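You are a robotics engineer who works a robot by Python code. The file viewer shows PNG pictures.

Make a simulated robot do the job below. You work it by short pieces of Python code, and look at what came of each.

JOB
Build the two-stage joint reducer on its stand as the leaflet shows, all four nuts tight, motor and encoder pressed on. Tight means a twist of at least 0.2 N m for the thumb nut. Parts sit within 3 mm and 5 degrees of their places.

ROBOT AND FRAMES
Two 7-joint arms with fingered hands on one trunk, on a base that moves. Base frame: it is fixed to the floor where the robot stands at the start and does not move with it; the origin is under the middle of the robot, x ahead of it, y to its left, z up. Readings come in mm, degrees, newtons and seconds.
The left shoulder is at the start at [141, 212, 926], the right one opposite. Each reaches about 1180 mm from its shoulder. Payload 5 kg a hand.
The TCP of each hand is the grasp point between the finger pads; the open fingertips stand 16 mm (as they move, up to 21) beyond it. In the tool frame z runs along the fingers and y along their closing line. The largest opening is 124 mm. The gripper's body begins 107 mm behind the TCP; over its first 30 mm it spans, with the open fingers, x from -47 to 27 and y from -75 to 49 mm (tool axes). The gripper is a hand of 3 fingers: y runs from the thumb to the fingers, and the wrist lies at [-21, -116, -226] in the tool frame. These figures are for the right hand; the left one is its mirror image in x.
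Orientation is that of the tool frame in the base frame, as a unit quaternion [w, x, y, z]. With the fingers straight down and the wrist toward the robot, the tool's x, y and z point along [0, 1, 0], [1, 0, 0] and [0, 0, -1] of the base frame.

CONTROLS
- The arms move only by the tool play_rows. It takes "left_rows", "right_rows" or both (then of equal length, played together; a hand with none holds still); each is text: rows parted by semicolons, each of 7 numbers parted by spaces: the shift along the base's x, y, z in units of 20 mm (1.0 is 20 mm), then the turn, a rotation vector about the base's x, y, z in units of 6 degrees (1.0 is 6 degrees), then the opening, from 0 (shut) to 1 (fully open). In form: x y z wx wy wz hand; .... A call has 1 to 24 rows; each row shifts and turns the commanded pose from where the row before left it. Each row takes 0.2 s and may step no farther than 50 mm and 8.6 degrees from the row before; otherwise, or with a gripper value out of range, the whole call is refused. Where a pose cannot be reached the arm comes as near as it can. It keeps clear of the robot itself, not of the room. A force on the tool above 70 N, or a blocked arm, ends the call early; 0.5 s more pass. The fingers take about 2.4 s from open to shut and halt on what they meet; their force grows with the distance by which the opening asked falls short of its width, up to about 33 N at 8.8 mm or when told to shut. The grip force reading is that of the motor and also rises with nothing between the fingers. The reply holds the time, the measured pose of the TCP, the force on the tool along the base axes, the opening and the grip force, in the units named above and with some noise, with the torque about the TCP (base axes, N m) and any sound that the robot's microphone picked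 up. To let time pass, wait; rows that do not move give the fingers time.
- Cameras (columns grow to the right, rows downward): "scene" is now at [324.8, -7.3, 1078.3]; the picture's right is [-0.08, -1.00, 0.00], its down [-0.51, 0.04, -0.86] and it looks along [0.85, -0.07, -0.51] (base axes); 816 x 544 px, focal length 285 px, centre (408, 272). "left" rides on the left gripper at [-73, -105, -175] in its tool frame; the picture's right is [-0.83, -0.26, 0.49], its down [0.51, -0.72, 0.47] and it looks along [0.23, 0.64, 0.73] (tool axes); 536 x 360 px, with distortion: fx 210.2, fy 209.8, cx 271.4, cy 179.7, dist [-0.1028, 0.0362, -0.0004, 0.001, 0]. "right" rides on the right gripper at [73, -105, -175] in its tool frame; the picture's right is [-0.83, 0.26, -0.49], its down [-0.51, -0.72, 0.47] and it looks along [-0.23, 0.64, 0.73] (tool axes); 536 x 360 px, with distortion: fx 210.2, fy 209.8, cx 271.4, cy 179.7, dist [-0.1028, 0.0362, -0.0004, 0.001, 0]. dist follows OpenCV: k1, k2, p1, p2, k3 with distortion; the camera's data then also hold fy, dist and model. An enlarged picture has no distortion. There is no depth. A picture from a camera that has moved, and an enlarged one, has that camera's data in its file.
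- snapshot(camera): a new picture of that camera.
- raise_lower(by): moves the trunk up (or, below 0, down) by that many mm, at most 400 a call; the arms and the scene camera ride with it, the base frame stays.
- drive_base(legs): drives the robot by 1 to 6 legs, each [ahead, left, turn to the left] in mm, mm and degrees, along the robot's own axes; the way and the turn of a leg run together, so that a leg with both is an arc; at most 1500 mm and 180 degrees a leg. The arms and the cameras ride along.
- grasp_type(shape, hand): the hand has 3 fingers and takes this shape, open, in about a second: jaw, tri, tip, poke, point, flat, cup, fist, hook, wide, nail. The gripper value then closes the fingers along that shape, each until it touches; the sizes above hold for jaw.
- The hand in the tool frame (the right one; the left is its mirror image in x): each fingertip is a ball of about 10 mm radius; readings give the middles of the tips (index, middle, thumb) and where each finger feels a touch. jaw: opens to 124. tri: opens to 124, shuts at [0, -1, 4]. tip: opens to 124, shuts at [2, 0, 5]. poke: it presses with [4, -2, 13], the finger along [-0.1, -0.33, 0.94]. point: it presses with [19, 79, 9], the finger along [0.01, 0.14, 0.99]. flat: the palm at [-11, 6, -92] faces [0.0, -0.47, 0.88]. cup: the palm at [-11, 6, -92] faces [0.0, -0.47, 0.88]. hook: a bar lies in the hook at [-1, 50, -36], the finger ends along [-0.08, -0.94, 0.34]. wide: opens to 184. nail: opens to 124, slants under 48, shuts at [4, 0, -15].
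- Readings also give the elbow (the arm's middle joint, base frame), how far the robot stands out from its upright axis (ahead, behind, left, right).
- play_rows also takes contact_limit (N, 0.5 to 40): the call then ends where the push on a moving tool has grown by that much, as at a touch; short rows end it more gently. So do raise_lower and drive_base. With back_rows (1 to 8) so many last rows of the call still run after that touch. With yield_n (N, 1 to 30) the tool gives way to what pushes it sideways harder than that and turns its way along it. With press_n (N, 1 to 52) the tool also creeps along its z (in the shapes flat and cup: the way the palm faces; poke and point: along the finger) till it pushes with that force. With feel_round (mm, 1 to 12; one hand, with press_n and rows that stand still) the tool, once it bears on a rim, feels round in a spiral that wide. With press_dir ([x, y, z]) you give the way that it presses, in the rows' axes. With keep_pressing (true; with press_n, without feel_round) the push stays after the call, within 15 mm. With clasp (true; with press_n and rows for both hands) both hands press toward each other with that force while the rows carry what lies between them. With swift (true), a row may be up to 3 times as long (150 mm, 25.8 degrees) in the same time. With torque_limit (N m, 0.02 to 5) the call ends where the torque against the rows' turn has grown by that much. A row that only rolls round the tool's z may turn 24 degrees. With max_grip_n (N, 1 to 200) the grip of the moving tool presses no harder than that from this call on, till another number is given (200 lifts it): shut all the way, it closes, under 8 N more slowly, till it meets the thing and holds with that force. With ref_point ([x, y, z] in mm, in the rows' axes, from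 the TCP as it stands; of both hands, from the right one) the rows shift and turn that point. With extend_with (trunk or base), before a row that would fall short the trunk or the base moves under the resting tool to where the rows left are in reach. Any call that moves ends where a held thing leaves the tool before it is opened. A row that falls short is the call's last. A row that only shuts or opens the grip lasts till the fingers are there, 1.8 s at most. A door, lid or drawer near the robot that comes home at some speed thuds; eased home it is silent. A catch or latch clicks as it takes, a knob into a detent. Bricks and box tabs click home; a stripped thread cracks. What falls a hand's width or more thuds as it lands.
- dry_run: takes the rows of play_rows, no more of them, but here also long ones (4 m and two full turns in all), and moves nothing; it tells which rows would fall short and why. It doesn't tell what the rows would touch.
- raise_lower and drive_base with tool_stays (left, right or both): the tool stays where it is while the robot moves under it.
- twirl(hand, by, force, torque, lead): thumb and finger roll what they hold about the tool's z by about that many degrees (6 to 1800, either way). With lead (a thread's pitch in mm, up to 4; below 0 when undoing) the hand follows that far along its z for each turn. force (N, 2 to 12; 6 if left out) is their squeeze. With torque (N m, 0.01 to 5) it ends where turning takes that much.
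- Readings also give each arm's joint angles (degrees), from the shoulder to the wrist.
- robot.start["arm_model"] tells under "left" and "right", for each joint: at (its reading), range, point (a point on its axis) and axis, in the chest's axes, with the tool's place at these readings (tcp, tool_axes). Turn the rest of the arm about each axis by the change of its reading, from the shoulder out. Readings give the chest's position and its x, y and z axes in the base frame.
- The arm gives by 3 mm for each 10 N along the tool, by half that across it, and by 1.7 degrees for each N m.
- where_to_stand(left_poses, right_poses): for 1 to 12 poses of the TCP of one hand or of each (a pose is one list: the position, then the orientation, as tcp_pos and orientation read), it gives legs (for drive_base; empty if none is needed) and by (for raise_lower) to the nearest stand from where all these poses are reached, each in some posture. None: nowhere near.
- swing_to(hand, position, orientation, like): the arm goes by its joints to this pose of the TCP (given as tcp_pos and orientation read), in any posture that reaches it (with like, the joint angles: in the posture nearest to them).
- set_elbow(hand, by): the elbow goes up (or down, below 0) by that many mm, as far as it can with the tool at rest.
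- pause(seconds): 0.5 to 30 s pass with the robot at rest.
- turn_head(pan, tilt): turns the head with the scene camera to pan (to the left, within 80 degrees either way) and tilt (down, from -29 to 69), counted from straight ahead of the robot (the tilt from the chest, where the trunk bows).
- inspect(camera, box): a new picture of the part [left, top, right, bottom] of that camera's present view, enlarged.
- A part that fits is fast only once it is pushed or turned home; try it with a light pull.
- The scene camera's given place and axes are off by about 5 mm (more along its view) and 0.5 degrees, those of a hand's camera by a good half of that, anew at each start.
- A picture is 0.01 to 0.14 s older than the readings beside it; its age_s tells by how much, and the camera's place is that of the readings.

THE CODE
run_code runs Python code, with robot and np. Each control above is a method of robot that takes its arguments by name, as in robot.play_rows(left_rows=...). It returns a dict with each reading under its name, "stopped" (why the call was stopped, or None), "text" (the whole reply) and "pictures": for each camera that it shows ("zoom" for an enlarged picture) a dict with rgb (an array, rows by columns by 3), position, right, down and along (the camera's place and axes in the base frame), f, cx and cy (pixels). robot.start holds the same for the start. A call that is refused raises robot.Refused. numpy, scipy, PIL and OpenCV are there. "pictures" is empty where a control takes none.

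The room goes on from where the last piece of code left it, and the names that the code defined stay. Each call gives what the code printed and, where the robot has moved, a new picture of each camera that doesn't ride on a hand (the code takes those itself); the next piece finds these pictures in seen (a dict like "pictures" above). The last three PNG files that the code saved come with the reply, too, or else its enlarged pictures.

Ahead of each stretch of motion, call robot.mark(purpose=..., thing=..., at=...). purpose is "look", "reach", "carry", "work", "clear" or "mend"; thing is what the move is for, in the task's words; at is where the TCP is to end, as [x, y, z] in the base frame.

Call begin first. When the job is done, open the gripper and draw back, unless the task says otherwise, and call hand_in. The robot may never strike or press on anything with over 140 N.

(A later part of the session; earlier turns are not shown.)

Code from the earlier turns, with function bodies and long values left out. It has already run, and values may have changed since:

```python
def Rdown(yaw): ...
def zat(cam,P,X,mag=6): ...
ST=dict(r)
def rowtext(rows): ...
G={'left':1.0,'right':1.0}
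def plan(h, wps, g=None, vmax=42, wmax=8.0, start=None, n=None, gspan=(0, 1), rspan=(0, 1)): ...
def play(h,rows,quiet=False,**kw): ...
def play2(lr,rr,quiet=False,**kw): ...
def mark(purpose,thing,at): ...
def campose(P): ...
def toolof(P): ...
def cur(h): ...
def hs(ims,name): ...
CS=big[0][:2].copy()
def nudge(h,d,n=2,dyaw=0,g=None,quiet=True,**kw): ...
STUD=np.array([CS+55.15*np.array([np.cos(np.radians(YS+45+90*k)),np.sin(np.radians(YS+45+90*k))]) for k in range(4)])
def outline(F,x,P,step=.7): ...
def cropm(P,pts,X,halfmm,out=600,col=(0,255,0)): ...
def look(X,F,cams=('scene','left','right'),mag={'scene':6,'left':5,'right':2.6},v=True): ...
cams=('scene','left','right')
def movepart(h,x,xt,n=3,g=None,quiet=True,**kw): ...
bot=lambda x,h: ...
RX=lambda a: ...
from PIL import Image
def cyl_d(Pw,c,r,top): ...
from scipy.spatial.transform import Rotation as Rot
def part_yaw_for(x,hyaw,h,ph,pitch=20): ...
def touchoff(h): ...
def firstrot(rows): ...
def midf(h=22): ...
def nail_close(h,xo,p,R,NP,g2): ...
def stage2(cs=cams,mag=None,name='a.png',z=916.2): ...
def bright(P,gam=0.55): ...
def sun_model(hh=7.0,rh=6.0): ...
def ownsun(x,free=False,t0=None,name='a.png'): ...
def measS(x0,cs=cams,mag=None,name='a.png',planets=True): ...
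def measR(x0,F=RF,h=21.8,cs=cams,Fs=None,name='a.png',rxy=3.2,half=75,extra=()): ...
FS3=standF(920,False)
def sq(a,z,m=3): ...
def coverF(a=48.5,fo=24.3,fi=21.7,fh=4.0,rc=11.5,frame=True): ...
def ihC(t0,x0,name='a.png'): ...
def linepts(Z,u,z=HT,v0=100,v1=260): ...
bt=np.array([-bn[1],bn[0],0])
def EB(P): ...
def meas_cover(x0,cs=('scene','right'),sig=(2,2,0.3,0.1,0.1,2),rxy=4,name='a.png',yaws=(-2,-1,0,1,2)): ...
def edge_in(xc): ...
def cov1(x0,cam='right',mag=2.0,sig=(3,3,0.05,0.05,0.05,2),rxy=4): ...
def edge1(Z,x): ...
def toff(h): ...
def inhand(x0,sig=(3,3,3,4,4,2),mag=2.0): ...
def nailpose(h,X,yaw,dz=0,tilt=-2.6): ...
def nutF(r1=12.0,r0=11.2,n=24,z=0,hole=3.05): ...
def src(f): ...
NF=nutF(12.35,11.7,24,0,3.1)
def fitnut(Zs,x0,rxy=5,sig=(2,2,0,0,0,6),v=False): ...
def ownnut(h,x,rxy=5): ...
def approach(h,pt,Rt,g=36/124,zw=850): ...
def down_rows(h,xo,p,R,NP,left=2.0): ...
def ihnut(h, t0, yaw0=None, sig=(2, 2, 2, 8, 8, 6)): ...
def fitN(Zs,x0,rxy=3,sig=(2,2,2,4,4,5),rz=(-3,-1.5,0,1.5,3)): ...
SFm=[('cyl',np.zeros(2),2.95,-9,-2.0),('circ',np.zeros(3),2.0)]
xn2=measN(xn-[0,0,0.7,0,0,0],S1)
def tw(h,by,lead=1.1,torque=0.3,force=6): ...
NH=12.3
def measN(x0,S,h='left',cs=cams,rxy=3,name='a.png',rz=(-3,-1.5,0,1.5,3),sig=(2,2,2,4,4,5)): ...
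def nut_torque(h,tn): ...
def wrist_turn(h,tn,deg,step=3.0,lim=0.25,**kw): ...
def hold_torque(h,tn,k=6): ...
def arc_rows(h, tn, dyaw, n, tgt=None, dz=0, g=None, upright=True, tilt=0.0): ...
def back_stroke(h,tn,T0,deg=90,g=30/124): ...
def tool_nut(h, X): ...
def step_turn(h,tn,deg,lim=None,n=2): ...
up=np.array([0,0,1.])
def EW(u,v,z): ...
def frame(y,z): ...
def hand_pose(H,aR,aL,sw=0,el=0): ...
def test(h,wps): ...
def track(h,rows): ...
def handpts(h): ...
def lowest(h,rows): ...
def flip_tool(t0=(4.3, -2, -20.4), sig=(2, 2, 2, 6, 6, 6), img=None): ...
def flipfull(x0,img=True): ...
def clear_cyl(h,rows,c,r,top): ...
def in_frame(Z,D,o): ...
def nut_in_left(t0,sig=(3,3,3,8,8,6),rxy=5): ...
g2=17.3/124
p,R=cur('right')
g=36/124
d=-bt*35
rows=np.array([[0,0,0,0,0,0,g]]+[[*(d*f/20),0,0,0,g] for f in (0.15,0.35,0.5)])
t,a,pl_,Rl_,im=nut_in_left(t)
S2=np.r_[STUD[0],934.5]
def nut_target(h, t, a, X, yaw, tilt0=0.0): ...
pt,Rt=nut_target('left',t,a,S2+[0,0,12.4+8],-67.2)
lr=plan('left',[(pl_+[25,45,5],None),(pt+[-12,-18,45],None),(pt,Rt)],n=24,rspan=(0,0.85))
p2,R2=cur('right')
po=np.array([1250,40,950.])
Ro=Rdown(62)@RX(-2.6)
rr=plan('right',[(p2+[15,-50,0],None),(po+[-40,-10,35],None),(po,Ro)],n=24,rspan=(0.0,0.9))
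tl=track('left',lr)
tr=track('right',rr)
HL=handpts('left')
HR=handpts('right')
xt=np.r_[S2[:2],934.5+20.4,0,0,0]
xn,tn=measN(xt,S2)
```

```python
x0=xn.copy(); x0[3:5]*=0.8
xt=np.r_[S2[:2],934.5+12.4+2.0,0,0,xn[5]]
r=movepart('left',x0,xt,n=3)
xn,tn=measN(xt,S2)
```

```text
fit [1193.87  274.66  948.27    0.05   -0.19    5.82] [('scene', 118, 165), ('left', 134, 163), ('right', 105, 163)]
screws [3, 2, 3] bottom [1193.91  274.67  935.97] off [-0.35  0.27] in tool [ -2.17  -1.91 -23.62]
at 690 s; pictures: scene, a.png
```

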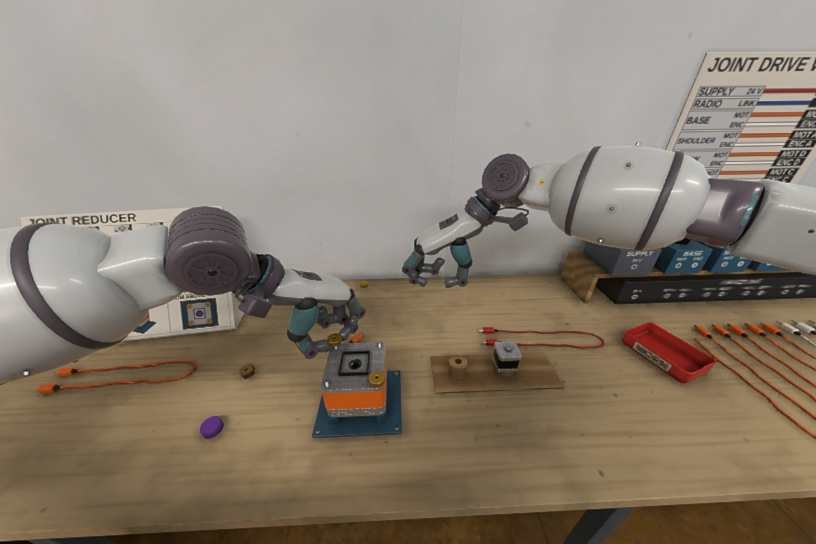

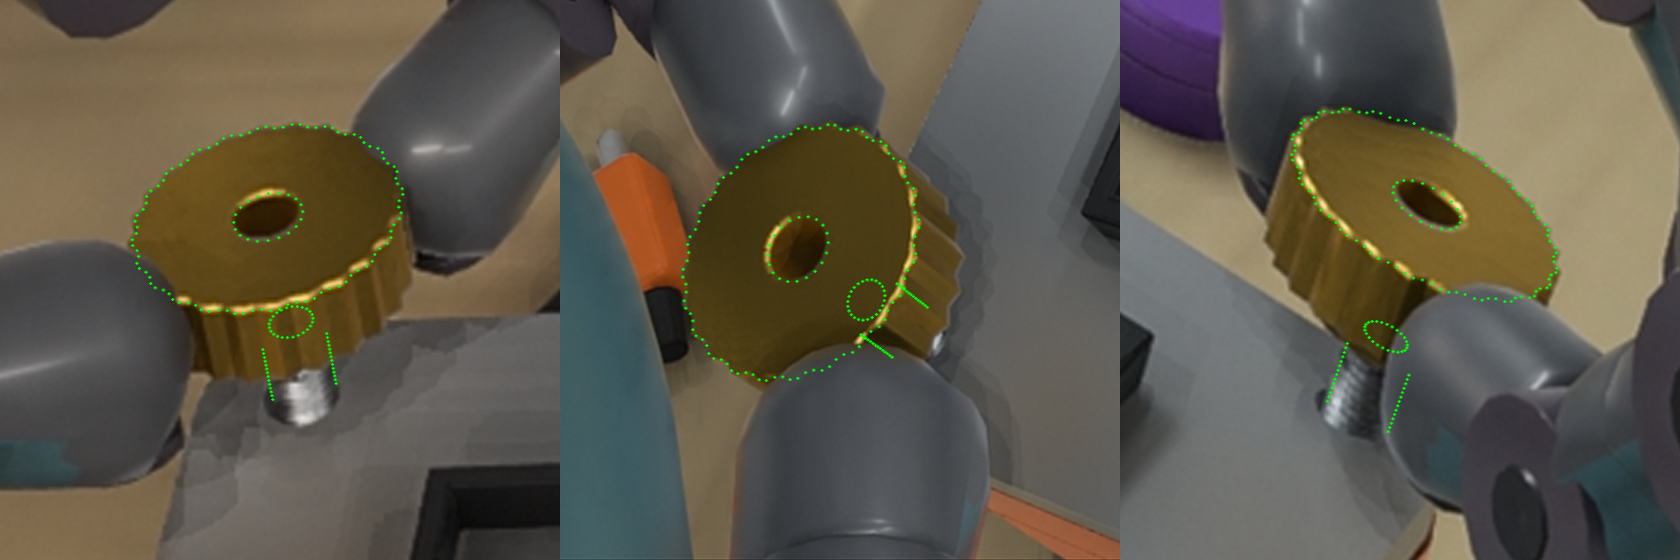

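```python
r=nudge('left',[0.2,-0.15,-8],n=6,contact_limit=2.0,quiet=False); touchoff('left')
xn,tn=measN(np.r_[S2[:2],942.5,0,0,xn[5]],S2)
```

```text
t 691.6 stop: stopped in row 6 (left hand): the force on the tool changed by as much as was asked; the commanded pose now lies on the row's line, as far along as the tool got | pos [1197.7  273.5  919.4] yaw -66.9 z [-0.035, -0.019, -0.999] F [-1.1, 0.0, -1.0] T [0.03, 0.0, -0.05] w 19.2 gf 6.9
   tips [[-5.2, 19.1, -14.7], [12.1, -2.7, -71.1], [-2.8, -21.2, -16.4]] joints [114.2, 57.0, -78.4, 124.4, 76.3, -60.3, 22.9]
   > left_touch: [[-5.1, 11.4, -14.7], -, [-2.6, -13.8, -15.9]]
   > left joints allow a turn about the tool's z of: [200.0, -140.0]
   > stopped in row 6 (left hand): the force on the tool changed by as much as was asked; the commanded pose now lies on the row's line, as far along as the tool got
touch-tip idx [ 0.1 -7.7  0. ] thumb [0.2 7.4 0.5] gf 6.9 w 19.2 tips [ -5.2  19.1 -14.7] [ -2.8 -21.2 -16.4]
  fit [1194.23  274.49  942.18    0.08    1.51    5.83] [('scene', 120, 158), ('left', 116, 159), ('right', 116, 158)]
screws [3, 2, 3] bottom [1193.91  274.51  929.89] off [-0.35  0.1 ] in tool [ -1.84  -0.63 -23.06]
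at 692 s; pictures: scene, a.png
```

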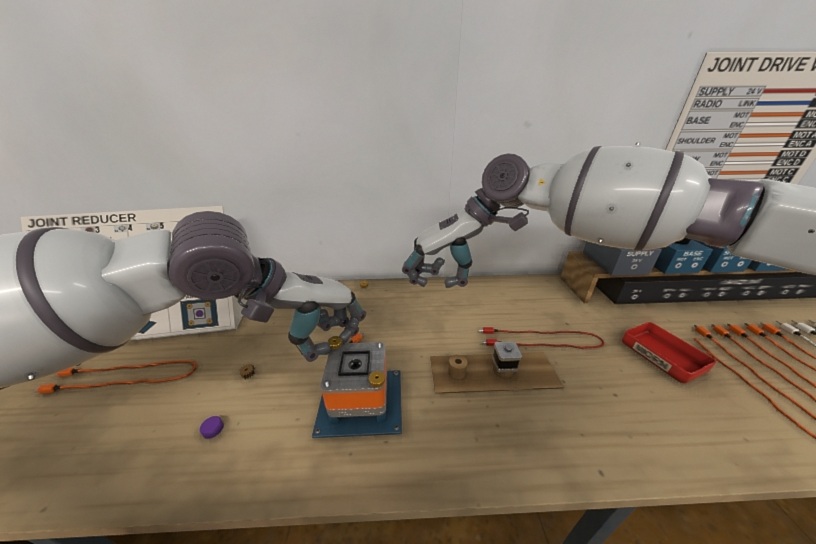

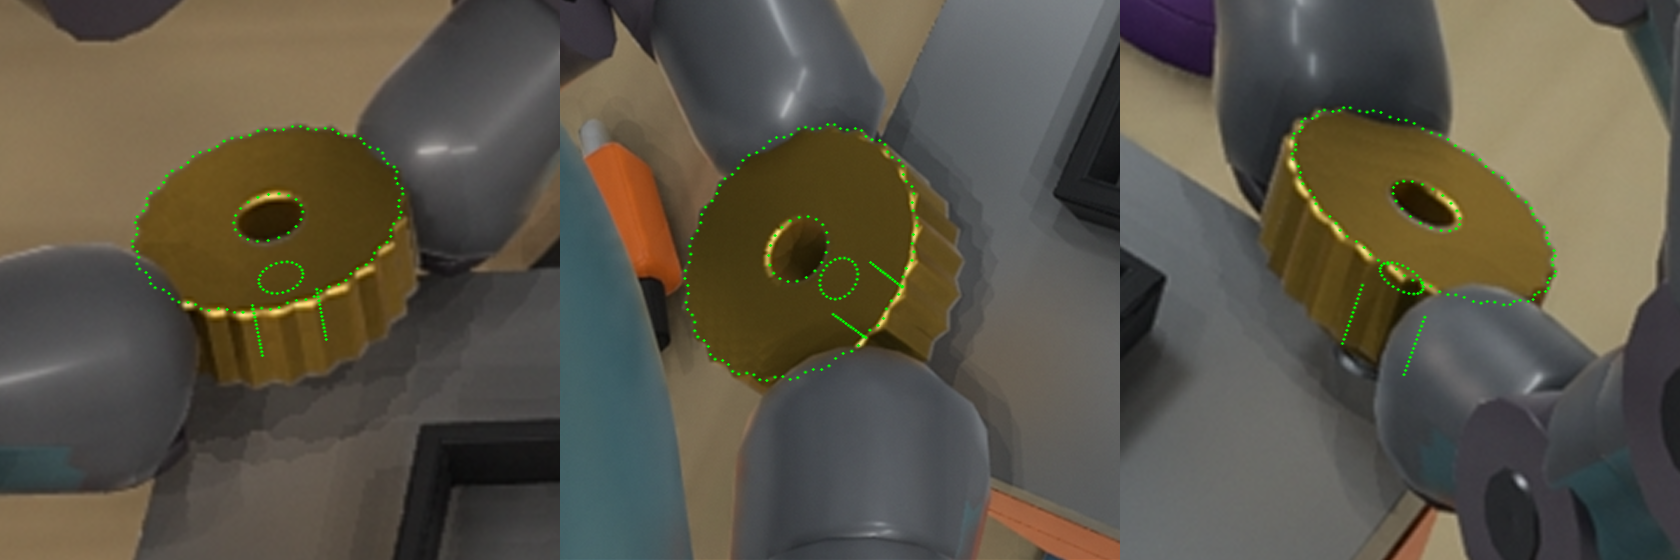

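```python
mark('work','thumb nut',cur('left')[0]-[0,0,1.5])
r=tw('left',1000,lead=0.4,torque=0.15,force=7)
xn,tn=measN(np.r_[S2[:2],939,0,0,xn[5]],S2)
```

```text
{'stopped': None, 'time_s': 749.0, 'fingers rolled': 998.0, 'strokes': 29}
[1197.6, 273.0, 917.9] [-0.5, -0.3, 0.3] [-0.02, -0.03, -0.02] 27.2 None
  fit [1194.24  274.22  938.19    0.48    1.4     1.83] [('scene', 143, 180), ('left', 147, 179), ('right', 106, 177)]
screws [3, 2, 3] bottom [1193.94  274.32  925.9 ] off [-0.31 -0.08] in tool [ -1.55  -0.79 -19.59]
at 749 s; pictures: scene, a.png
```

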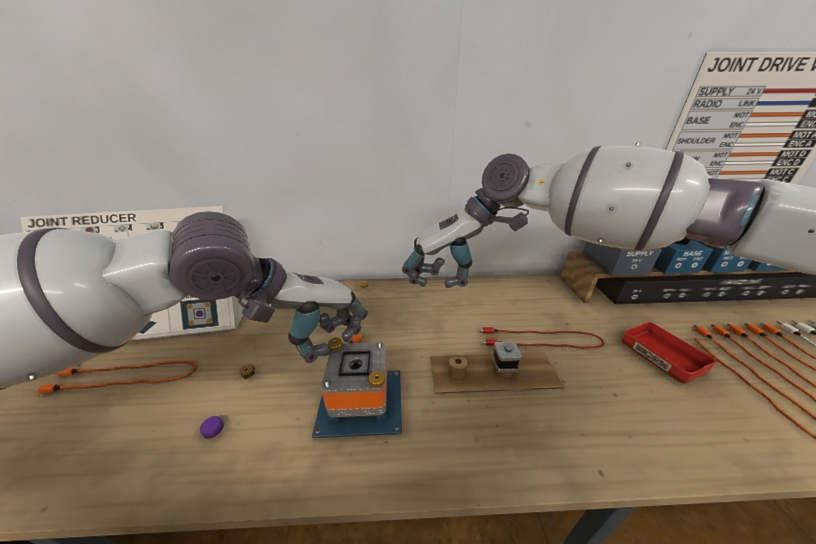

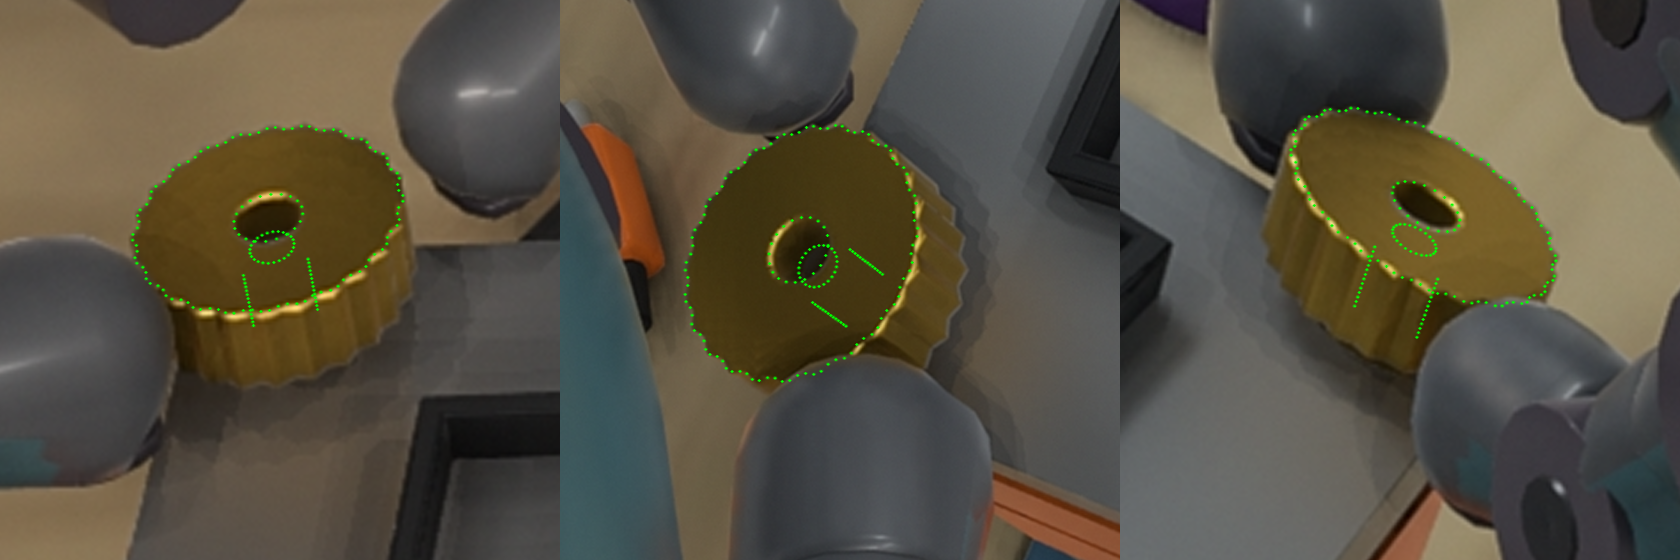

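```python
def toolreg(P):
    p,R=toolof(P); c,_=campose(P); d=P.get('dc')
    if d is None: return p,R
    Rd=Rot.from_rotvec(np.radians(d[3:])).as_matrix(); return c+d[:3]+Rd@(p-c),Rd@R
def measN(x0,S,h='left',cs=cams,rxy=3,name='a.png',rz=(-3,-1.5,0,1.5,3),sig=(2,2,2,4,4,5)):
    ctr=np.r_[CS[:2],915]
    L=look(ctr,FS3,cams=cs,mag={'scene':4,'left':2.0,'right':2.0},v=False); Zs=[]
    for c in cs:
        P0=L[c+'0']; z=zat(c,P0,np.array(x0[:3]),6); z['dc']=P0['dc']; Zs.append(z)
    xn=fitN(Zs,x0,rxy,sig,rz); b=bot(xn,NH); p,R=toolreg(L[h+'0'])
    print('screws',[L[c+'0']['nscrew'] for c in cs],'bottom',b,'off',b[:2]-S[:2],'in tool',R.T@(xn[:3]-p))
    hs([cropm(Z,np.vstack([outline(NF,xn,Z,1),outline(SFm,np.r_[S,0,0,0],Z,0.5)]),xn[:3]-[0,0,8],26,560) for Z in Zs],name)
    return xn,R.T@(xn[:3]-p)
xn,tn=measN(xn,S2)
r=tw('left',105,lead=0.3,torque=0.12,force=11)
xn,tn=measN(xn,S2)
```

```text
fit [1194.04  274.33  938.4    -0.16    1.49    1.75] [('scene', 146, 180), ('left', 153, 179), ('right', 131, 178)]
screws [3, 2, 3] bottom [1193.72  274.29  926.11] off [-0.54 -0.11] in tool [ -3.19  -2.68 -17.56]
{'stopped': 'the twist at the wrist rose to the torque asked for', 'time_s': 758.2, 'fingers rolled': 93.0, 'strokes': 3}
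[1197.6, 273.0, 917.9] [-0.5, 0.6, 0.2] [0.01, 0.02, -0.04] 25.7 None
  fit [1194.17  274.34  938.06   -0.12    1.42    0.79] [('scene', 152, 179), ('left', 145, 172), ('right', 120, 166)]
screws [3, 3, 3] bottom [1193.86  274.31  925.77] off [-0.4  -0.09] in tool [ -3.06  -2.54 -17.21]
at 758 s; pictures: scene, a.png
```

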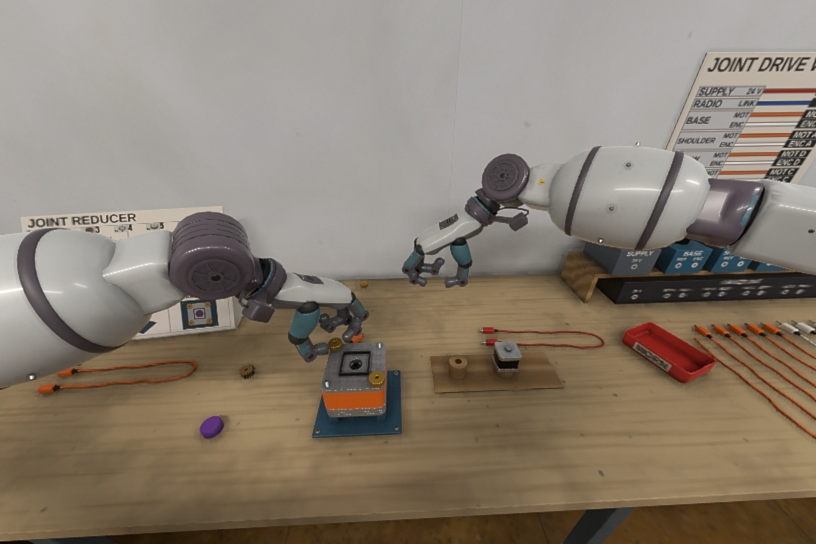

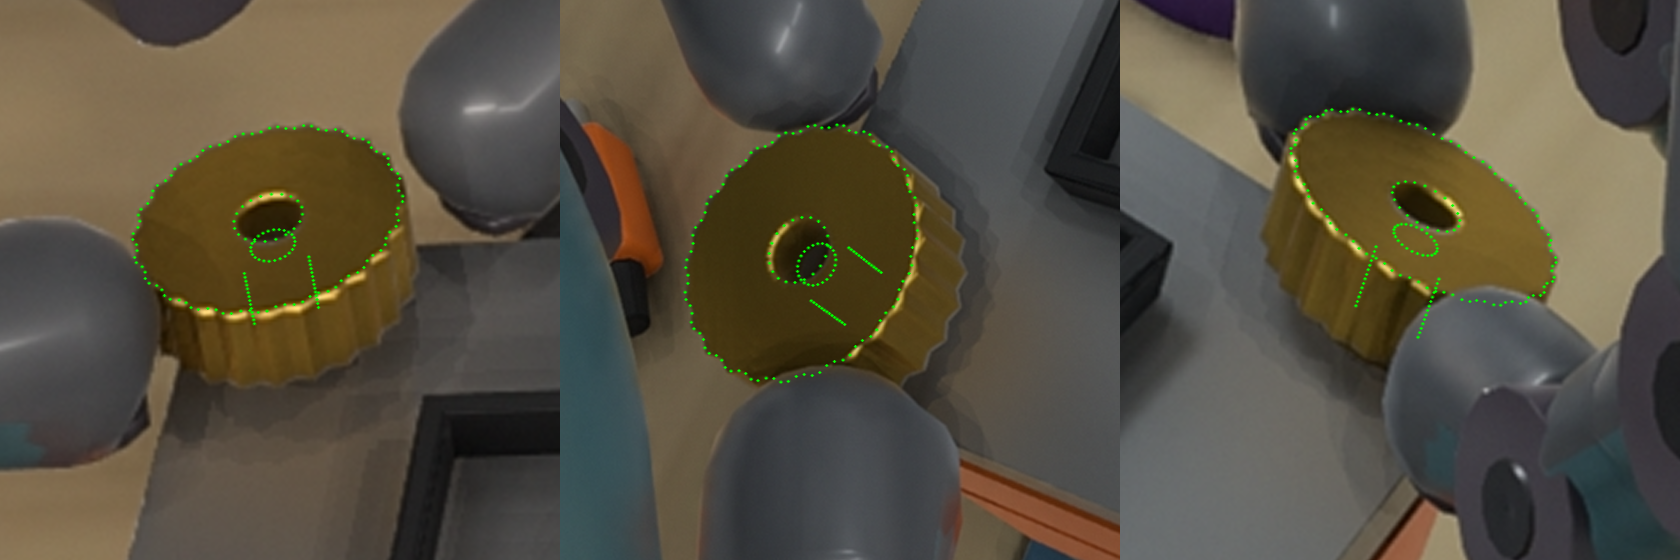

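```python
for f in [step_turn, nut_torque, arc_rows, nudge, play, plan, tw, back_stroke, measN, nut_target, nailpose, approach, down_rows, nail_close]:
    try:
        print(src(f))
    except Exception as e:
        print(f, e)
print(G)
print(cur('left'))
```

```text
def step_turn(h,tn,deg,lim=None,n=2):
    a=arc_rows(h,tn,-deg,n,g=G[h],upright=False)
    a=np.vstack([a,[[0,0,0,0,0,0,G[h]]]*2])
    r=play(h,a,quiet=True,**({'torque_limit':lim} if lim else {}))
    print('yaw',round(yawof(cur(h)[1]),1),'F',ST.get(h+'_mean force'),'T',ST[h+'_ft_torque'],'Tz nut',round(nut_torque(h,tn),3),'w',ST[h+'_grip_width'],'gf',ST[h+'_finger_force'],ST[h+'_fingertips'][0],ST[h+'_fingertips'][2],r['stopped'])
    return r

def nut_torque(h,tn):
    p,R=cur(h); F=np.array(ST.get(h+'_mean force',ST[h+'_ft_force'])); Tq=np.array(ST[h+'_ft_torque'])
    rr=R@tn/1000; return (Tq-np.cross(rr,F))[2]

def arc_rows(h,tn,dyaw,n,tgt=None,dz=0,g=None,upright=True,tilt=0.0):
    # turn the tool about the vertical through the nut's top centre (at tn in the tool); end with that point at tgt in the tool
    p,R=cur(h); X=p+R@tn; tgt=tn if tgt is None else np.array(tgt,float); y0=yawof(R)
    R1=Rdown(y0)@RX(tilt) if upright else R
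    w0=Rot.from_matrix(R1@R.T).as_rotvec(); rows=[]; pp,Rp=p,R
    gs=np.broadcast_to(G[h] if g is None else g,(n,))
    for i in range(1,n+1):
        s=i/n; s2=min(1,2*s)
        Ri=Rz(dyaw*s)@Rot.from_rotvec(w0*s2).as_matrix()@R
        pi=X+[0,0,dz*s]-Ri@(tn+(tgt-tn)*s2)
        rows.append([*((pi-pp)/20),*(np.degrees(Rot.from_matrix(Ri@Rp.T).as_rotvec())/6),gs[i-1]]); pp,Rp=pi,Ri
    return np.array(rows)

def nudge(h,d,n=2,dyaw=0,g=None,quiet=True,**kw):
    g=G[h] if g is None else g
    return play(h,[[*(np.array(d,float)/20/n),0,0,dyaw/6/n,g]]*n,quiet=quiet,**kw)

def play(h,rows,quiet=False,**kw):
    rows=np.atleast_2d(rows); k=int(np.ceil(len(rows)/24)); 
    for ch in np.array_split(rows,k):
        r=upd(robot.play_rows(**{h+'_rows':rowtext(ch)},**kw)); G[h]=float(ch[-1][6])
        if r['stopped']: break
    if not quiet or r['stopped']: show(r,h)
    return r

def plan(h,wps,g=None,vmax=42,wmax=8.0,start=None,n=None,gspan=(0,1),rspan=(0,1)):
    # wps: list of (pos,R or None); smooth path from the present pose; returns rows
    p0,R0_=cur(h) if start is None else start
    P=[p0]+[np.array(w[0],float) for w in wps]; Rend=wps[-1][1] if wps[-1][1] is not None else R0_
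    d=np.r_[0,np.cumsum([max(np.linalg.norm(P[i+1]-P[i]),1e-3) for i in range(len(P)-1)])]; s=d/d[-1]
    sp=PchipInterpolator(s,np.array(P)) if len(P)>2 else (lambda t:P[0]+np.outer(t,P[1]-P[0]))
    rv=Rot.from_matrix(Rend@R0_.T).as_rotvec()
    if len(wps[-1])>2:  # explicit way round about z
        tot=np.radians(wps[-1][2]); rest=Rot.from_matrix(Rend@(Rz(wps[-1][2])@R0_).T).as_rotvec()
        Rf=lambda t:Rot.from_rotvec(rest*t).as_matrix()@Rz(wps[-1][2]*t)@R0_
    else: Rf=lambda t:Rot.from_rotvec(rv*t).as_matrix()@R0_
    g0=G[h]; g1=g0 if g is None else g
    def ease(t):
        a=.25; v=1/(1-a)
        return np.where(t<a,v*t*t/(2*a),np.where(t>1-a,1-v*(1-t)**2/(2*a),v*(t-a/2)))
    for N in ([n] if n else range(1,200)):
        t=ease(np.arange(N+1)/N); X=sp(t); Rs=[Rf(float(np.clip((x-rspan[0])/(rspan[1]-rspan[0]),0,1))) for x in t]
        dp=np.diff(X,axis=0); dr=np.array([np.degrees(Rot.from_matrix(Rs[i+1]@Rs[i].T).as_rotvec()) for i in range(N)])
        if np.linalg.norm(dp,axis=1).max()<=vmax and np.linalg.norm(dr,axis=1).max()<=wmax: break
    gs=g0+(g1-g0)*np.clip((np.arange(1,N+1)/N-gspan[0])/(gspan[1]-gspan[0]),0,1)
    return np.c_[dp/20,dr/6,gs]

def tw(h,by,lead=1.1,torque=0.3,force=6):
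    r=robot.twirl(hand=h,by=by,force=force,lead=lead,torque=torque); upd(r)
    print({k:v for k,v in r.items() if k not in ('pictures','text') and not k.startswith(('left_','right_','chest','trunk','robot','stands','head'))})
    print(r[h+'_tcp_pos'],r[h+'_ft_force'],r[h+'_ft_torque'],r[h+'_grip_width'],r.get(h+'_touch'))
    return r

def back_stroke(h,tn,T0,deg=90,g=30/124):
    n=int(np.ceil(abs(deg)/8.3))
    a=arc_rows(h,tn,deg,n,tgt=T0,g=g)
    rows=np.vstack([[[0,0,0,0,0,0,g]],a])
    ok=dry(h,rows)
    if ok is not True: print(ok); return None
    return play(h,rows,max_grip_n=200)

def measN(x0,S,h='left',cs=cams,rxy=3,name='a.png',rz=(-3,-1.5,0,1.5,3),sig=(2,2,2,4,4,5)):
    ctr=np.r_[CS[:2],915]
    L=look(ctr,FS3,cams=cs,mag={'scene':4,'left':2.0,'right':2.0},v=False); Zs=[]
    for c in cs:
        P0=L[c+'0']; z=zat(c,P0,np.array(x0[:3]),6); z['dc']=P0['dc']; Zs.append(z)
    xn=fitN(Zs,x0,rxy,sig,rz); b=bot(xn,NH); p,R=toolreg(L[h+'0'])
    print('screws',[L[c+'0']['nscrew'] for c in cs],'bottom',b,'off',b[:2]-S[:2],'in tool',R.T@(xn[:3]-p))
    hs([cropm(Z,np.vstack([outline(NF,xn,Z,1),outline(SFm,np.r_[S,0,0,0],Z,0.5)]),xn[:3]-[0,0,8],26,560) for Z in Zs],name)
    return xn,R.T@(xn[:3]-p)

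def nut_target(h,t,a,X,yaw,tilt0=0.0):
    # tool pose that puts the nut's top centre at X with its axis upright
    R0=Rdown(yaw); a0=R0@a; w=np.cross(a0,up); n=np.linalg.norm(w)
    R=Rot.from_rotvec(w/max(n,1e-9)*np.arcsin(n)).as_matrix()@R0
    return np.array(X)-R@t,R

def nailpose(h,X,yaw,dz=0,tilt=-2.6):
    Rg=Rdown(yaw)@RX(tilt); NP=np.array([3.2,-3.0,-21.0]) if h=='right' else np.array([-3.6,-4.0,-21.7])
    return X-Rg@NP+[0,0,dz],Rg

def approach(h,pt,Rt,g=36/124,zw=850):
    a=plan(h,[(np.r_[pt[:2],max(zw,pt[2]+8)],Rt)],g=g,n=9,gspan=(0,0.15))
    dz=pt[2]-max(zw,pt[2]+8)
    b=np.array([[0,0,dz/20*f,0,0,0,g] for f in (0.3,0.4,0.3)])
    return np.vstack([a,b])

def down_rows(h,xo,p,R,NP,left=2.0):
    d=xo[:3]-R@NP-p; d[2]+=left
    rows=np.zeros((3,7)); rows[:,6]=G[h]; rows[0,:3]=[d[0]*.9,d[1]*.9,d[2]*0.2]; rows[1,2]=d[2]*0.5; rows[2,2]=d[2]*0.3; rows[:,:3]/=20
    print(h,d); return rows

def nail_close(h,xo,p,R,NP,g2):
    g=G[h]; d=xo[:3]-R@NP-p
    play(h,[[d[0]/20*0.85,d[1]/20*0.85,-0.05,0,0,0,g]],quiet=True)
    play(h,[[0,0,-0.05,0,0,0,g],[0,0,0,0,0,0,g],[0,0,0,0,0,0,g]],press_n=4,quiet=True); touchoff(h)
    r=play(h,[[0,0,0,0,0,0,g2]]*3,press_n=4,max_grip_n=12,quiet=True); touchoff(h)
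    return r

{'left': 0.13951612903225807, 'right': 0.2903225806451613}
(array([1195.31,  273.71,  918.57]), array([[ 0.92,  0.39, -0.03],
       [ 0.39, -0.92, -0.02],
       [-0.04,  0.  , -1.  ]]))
at 758 s; pictures: none, as the robot has not moved
```

```python
print({k:v for k,v in ST.items() if k.startswith('left_')})
print(cams)
xn2,tn=measN(xn,STUD[0],h='left')
print(xn2,tn)
```

```text
{'left_tcp_pos': [1197.6, 273.0, 917.9], 'left_orientation': [0.006, 0.98, 0.2, -0.019], 'left_ft_force': [-0.5, 0.6, 0.2], 'left_mean force': [-0.06, -0.15, 0.15], 'left_ft_torque': [0.01, 0.02, -0.04], 'left_grip_width': 25.7, 'left_finger_force': 0.0, 'left_shape': 'nail', 'left_fingertips': [[-10.1, 22.1, -13.6], [12.5, -3.1, -61.0], [1.7, -23.7, -16.8]], 'left_joint angles': [114.2, 56.9, -78.4, 124.4, 76.2, -60.3, 22.9], 'left_elbow': [1117.7, 829.0, 1099.2]}
('scene', 'left', 'right')
  fit [1194.16  274.36  938.04   -0.17    1.44    0.8 ] [('scene', 148, 181), ('left', 153, 173), ('right', 126, 166)]
screws [3, 3, 3] bottom [1193.85  274.32  925.75] off [-0.4  -0.08] in tool [ -3.05  -2.55 -17.18]
Traceback (most recent call last):
  File "code320", line 3, in <module>
    xn2,tn=measN(xn,STUD[0],h='left')
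           ~~~~~^^^^^^^^^^^^^^^^^^^^^
  File "code318", line 12, in measN
    hs([cropm(Z,np.vstack([outline(NF,xn,Z,1),outline(SFm,np.r_[S,0,0,0],Z,0.5)]),xn[:3]-[0,0,8],26,560) for Z in Zs],name)
                                              ~~~~~~~^^^^^^^^^^^^^^^^^^^^^^^^^^
  File "code51", line 67, in outline
    R=Rof(x); A,_=samp(F,R.T@(cor(P)['position']-x[:3]),step); return A@R.T+x[:3]
  File "code51", line 47, in Rof
    def Rof(x): return Rot.from_rotvec(np.radians([x[3],x[4],0])).as_matrix()@Rz(x[5])
                                                                                 ~^^^
IndexError: index 5 is out of bounds for axis 0 with size 5
at 758 s; pictures: 3676_zoom.png, 3677_zoom.png, 3678_zoom.png
```

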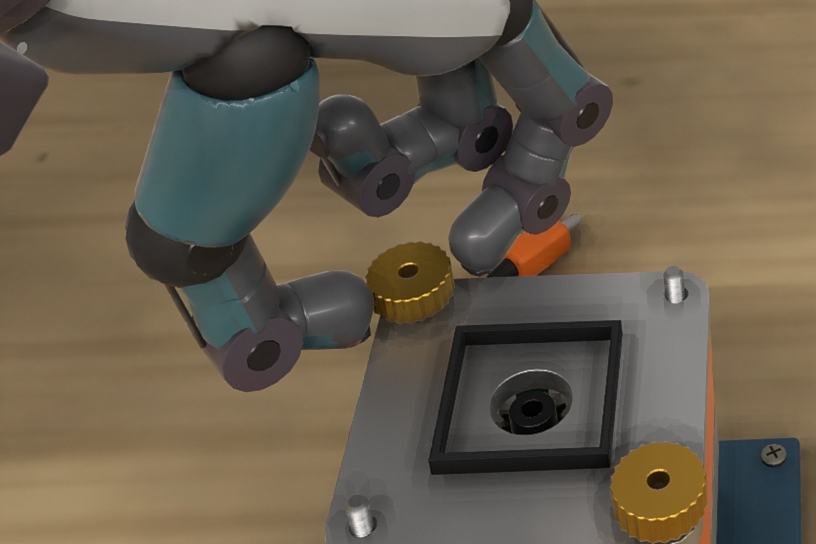

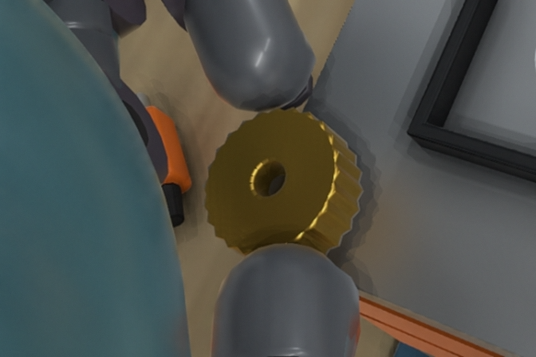

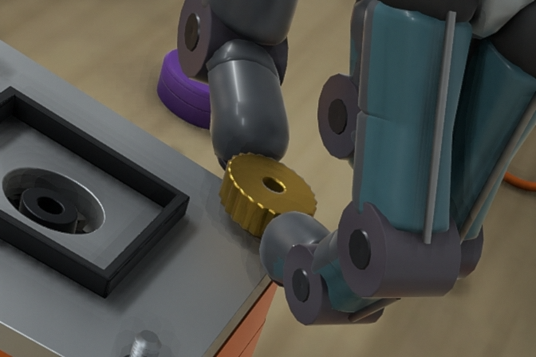

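```python
tn=np.array([-3.05,-2.55,-17.18])
G['left']=25.7/124
robot.mark(purpose='work',thing='tighten the second thumb nut',at=[1197.6,273.0,916.6])
p,R=cur('left')
d=R@(tn-np.array([-3.5,-2.55,-18.5]))
print(d)
r=play('left',[[*(d/20),0,0,0,G['left']]],quiet=True)
r=play('left',[[0,0,0,0,0,0,0]]*3,max_grip_n=31,quiet=True)
print({k:v for k,v in ST.items() if k.startswith('left_')})
print(S2 if 'S2' in globals() else None, STUD)
```

```text
[ 0.37  0.15 -1.34]
{'left_tcp_pos': [1198.5, 273.2, 916.5], 'left_orientation': [0.008, 0.979, 0.201, -0.019], 'left_ft_force': [1.8, 2.3, -0.1], 'left_mean force': [0.81, 1.05, 0.15], 'left_ft_torque': [-0.1, -0.01, 0.12], 'left_grip_width': 17.9, 'left_finger_force': 31.0, 'left_shape': 'nail', 'left_fingertips': [[-7.3, 17.3, -14.7], [12.9, -4.1, -68.4], [-2.5, -18.7, -18.5]], 'left_touch': [[-6.7, 10.2, -15.1], None, [-2.8, -13.0, -17.0]], 'left_joint angles': [114.0, 57.0, -78.5, 124.4, 75.8, -60.1, 23.2], 'left_elbow': [1116.6, 831.7, 1098.4]}
[1194.26  274.4   934.5 ] [[1194.26  274.4 ]
 [1122.05  303.88]
 [1092.57  231.67]
 [1164.78  202.2 ]]
at 760 s; pictures: scene
```

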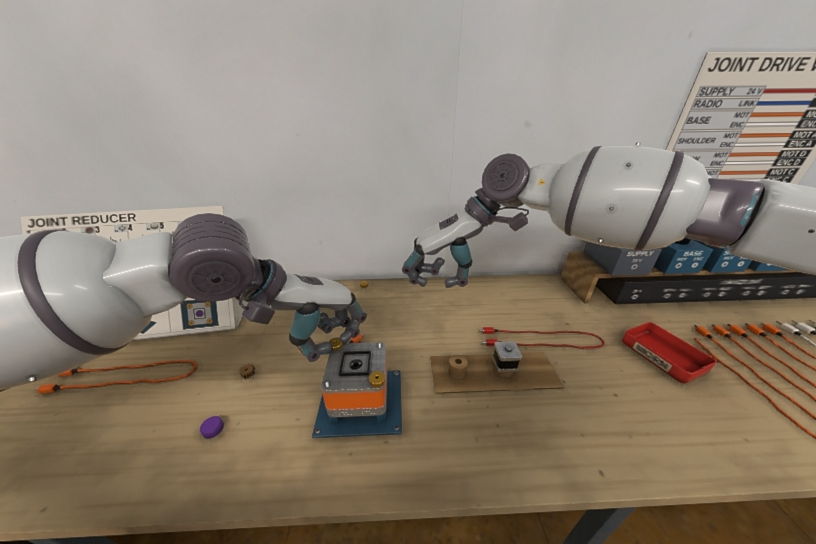

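```python
tn=np.array([-3.7,-2.55,-18.5])
print(nut_torque('left',tn))
for i in range(4):
    r=step_turn('left',tn,5)
    F=np.array(ST['left_mean force'])
    if nut_torque('left',tn)>=0.30 or np.linalg.norm(F[:2])>7 or r['stopped']: break
```

```text
0.12506846147823475
yaw -71.6 F [1.21, 2.93, -0.29] T [-0.1, 0.01, 0.09] Tz nut 0.103 w 17.5 gf 31.4 [-7.3, 17.3, -14.7] [-4.0, -18.4, -17.0] None
yaw -77.2 F [-1.54, 3.98, 0.19] T [-0.08, -0.04, 0.01] Tz nut 0.021 w 16.8 gf 31.3 [-6.8, 17.2, -15.1] [-4.0, -18.4, -17.0] None
yaw -81.7 F [1.46, 1.85, 0.17] T [-0.06, 0.04, 0.1] Tz nut 0.11 w 17.0 gf 30.7 [-6.7, 17.0, -15.4] [-5.8, -18.9, -16.7] None
yaw -86.8 F [0.5, -0.81, 0.22] T [-0.06, -0.01, 0.15] Tz nut 0.149 w 17.0 gf 30.9 [-7.1, 17.3, -14.1] [-6.3, -18.7, -16.9] None
at 764 s; pictures: scene
```

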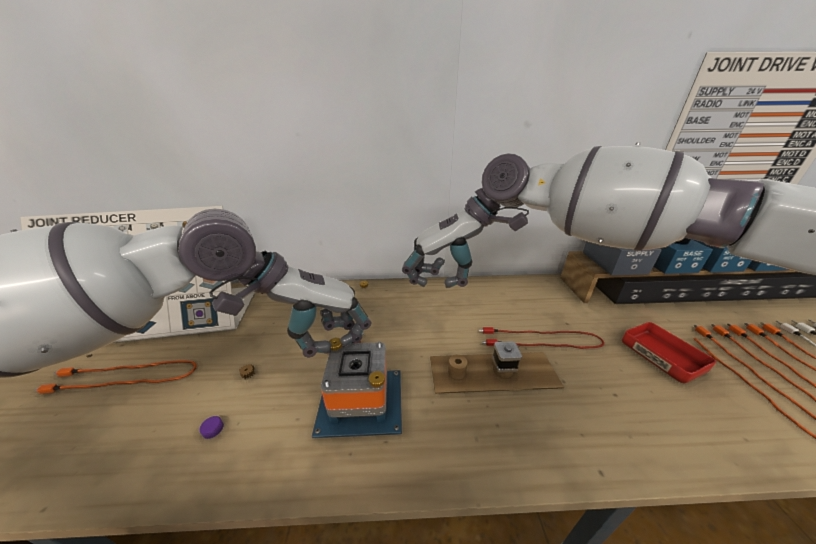

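```python
xn2,tn_=measN(xn,S2,h='left')
print(xn2,tn_, ST['left_touch'])
```

```text
fit [1194.32  274.48  937.72   -0.12    1.91   -0.46] [('scene', 84, 132), ('left', 112, 134), ('right', 45, 74)]
screws [3, 2, 3] bottom [1193.92  274.45  925.43] off [-0.34  0.05] in tool [ -3.33  -2.56 -19.1 ]
[1194.32  274.48  937.72   -0.12    1.91   -0.46] [ -3.33  -2.56 -19.1 ] [[-6.9, 9.7, -16.2], None, [-6.4, -12.8, -16.8]]
at 764 s; pictures: a.png
```

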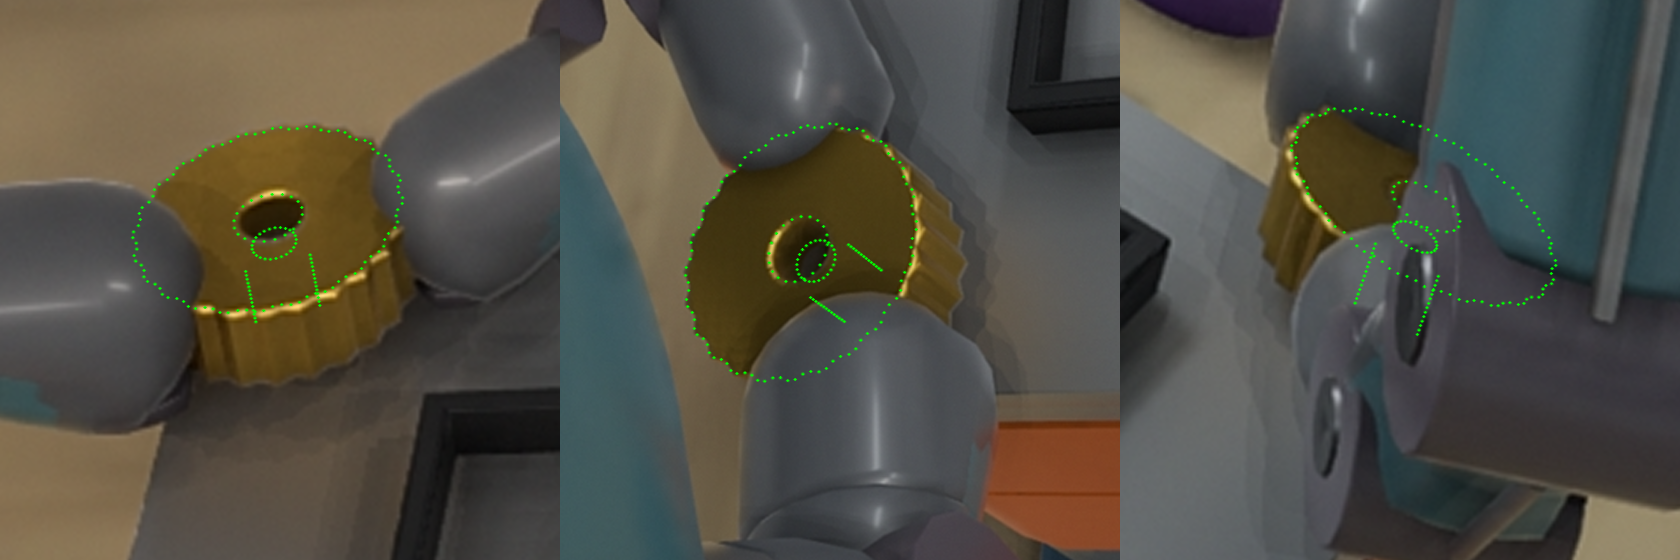

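```python
tn=np.array([-3.7,-2.55,-19.0])
for i in range(4):
    r=step_turn('left',tn,5)
    print(ST.get('left_touch'))
    F=np.array(ST['left_mean force'])
    if nut_torque('left',tn)>=0.29 or np.linalg.norm(F[:2])>7 or r['stopped'] or ST['left_grip_width']<15: break
```

```text
yaw -91.6 F [0.95, -0.7, 0.68] T [-0.05, -0.01, 0.16] Tz nut 0.161 w 16.9 gf 31.0 [-7.1, 17.3, -14.1] [-6.3, -18.7, -16.9] None
[[-7.1, 10.7, -16.4], None, [-6.2, -13.0, -17.4]]
yaw -96.6 F [0.76, -2.71, 0.23] T [0.0, 0.0, 0.16] Tz nut 0.155 w 16.9 gf 31.0 [-7.1, 17.3, -14.1] [-6.7, -19.5, -17.6] None
[[-7.2, 10.8, -15.2], None, [-5.7, -12.9, -17.4]]
yaw -101.5 F [-0.17, -1.77, -0.1] T [0.0, 0.0, 0.23] Tz nut 0.225 w 16.4 gf 31.0 [-7.1, 17.3, -14.1] [-6.4, -18.9, -16.8] None
[[-6.9, 10.9, -15.0], None, [-5.9, -12.2, -16.1]]
yaw -107.1 F [-6.75, 2.47, 0.3] T [-0.08, -0.08, 0.04] Tz nut 0.022 w 15.9 gf 31.4 [-7.0, 15.5, -15.8] [-3.2, -18.1, -16.8] None
[[-5.0, 11.5, -16.0], None, [-2.8, -12.4, -17.1]]
at 768 s; pictures: scene
```

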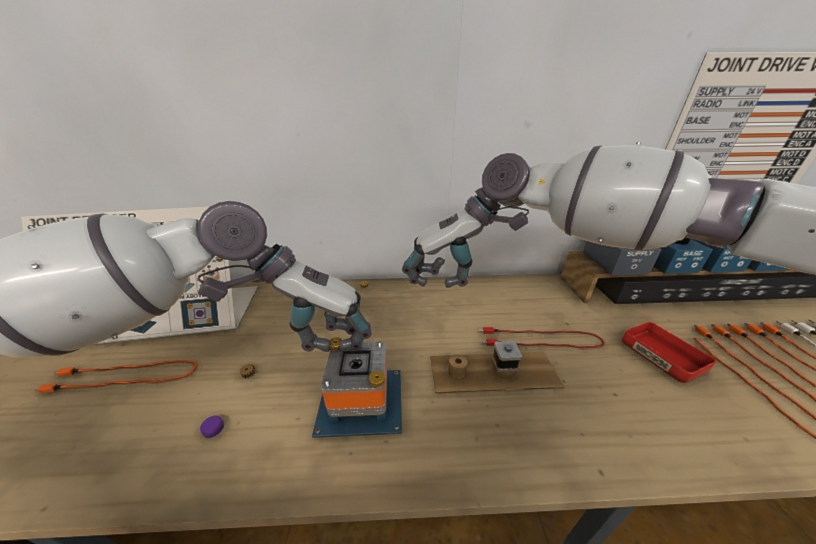

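```python
xn3,tn_=measN(xn2,S2,h='left')
print(xn3,tn_)
print({k:v for k,v in ST.items() if k.startswith('left_')})
```

```text
fit [1195.03  274.1   937.24   -0.25    1.42    3.34] [('scene', 101, 140), ('left', 117, 134), ('right', 27, 55)]
screws [3, 2, 3] bottom [1194.72  274.05  924.94] off [ 0.46 -0.35] in tool [  1.05  -1.58 -18.63]
[1195.03  274.1   937.24   -0.25    1.42    3.34] [  1.05  -1.58 -18.63]
{'left_tcp_pos': [1194.0, 271.6, 915.6], 'left_orientation': [0.001, 0.989, -0.149, -0.017], 'left_ft_force': [-7.1, 3.8, -0.8], 'left_mean force': [-6.75, 2.47, 0.3], 'left_ft_torque': [-0.08, -0.08, 0.04], 'left_grip_width': 15.9, 'left_finger_force': 31.4, 'left_shape': 'nail', 'left_fingertips': [[-7.0, 15.5, -15.8], [12.9, -1.5, -70.7], [-3.2, -18.1, -16.8]], 'left_touch': [[-5.0, 11.5, -16.0], None, [-2.8, -12.4, -17.1]], 'left_joint angles': [111.7, 52.4, -74.7, 112.4, 105.5, -66.2, -30.6], 'left_elbow': [1132.8, 796.9, 1078.6]}
at 768 s; pictures: a.png
```

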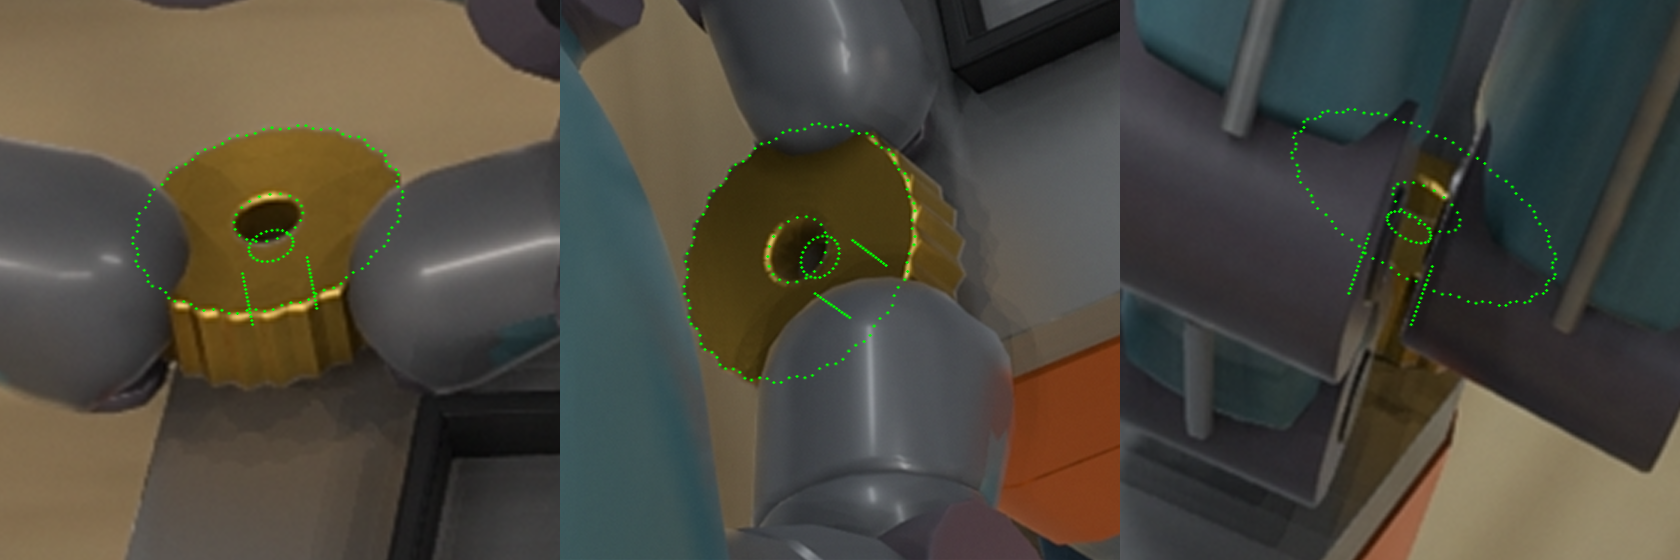

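```python
robot.mark(purpose='work',thing='tighten the second thumb nut',at=[1197.6,273.0,916.6])
r=play('left',[[0,0,0,0,0,0,27/124]]*2,max_grip_n=200,quiet=True)
print({k:v for k,v in ST.items() if k in('left_tcp_pos','left_ft_force','left_grip_width','left_fingertips','left_touch')})
xn4,tn_=measN(np.r_[1194.2,274.35,938,0,1.4,0.8],S2,h='left')
print(tn_, cur('left')[0])
```

```text
{'left_tcp_pos': [1193.1, 273.0, 916.3], 'left_ft_force': [-0.3, -0.4, 0.8], 'left_grip_width': 29.0, 'left_fingertips': [[-3.7, 23.2, -15.7], [13.3, -3.6, -56.4], [-3.1, -23.4, -16.7]]}
  fit [1193.9   274.22  937.91    0.2    -1.02   -1.16] [('scene', 141, 178), ('left', 142, 167), ('right', 16, 38)]
screws [3, 2, 3] bottom [1194.12  274.27  925.61] off [-0.13 -0.14] in tool [  1.61  -1.85 -19.37]
[  1.61  -1.85 -19.37] [1191.67  273.04  916.02]
at 777 s; pictures: scene, a.png
```

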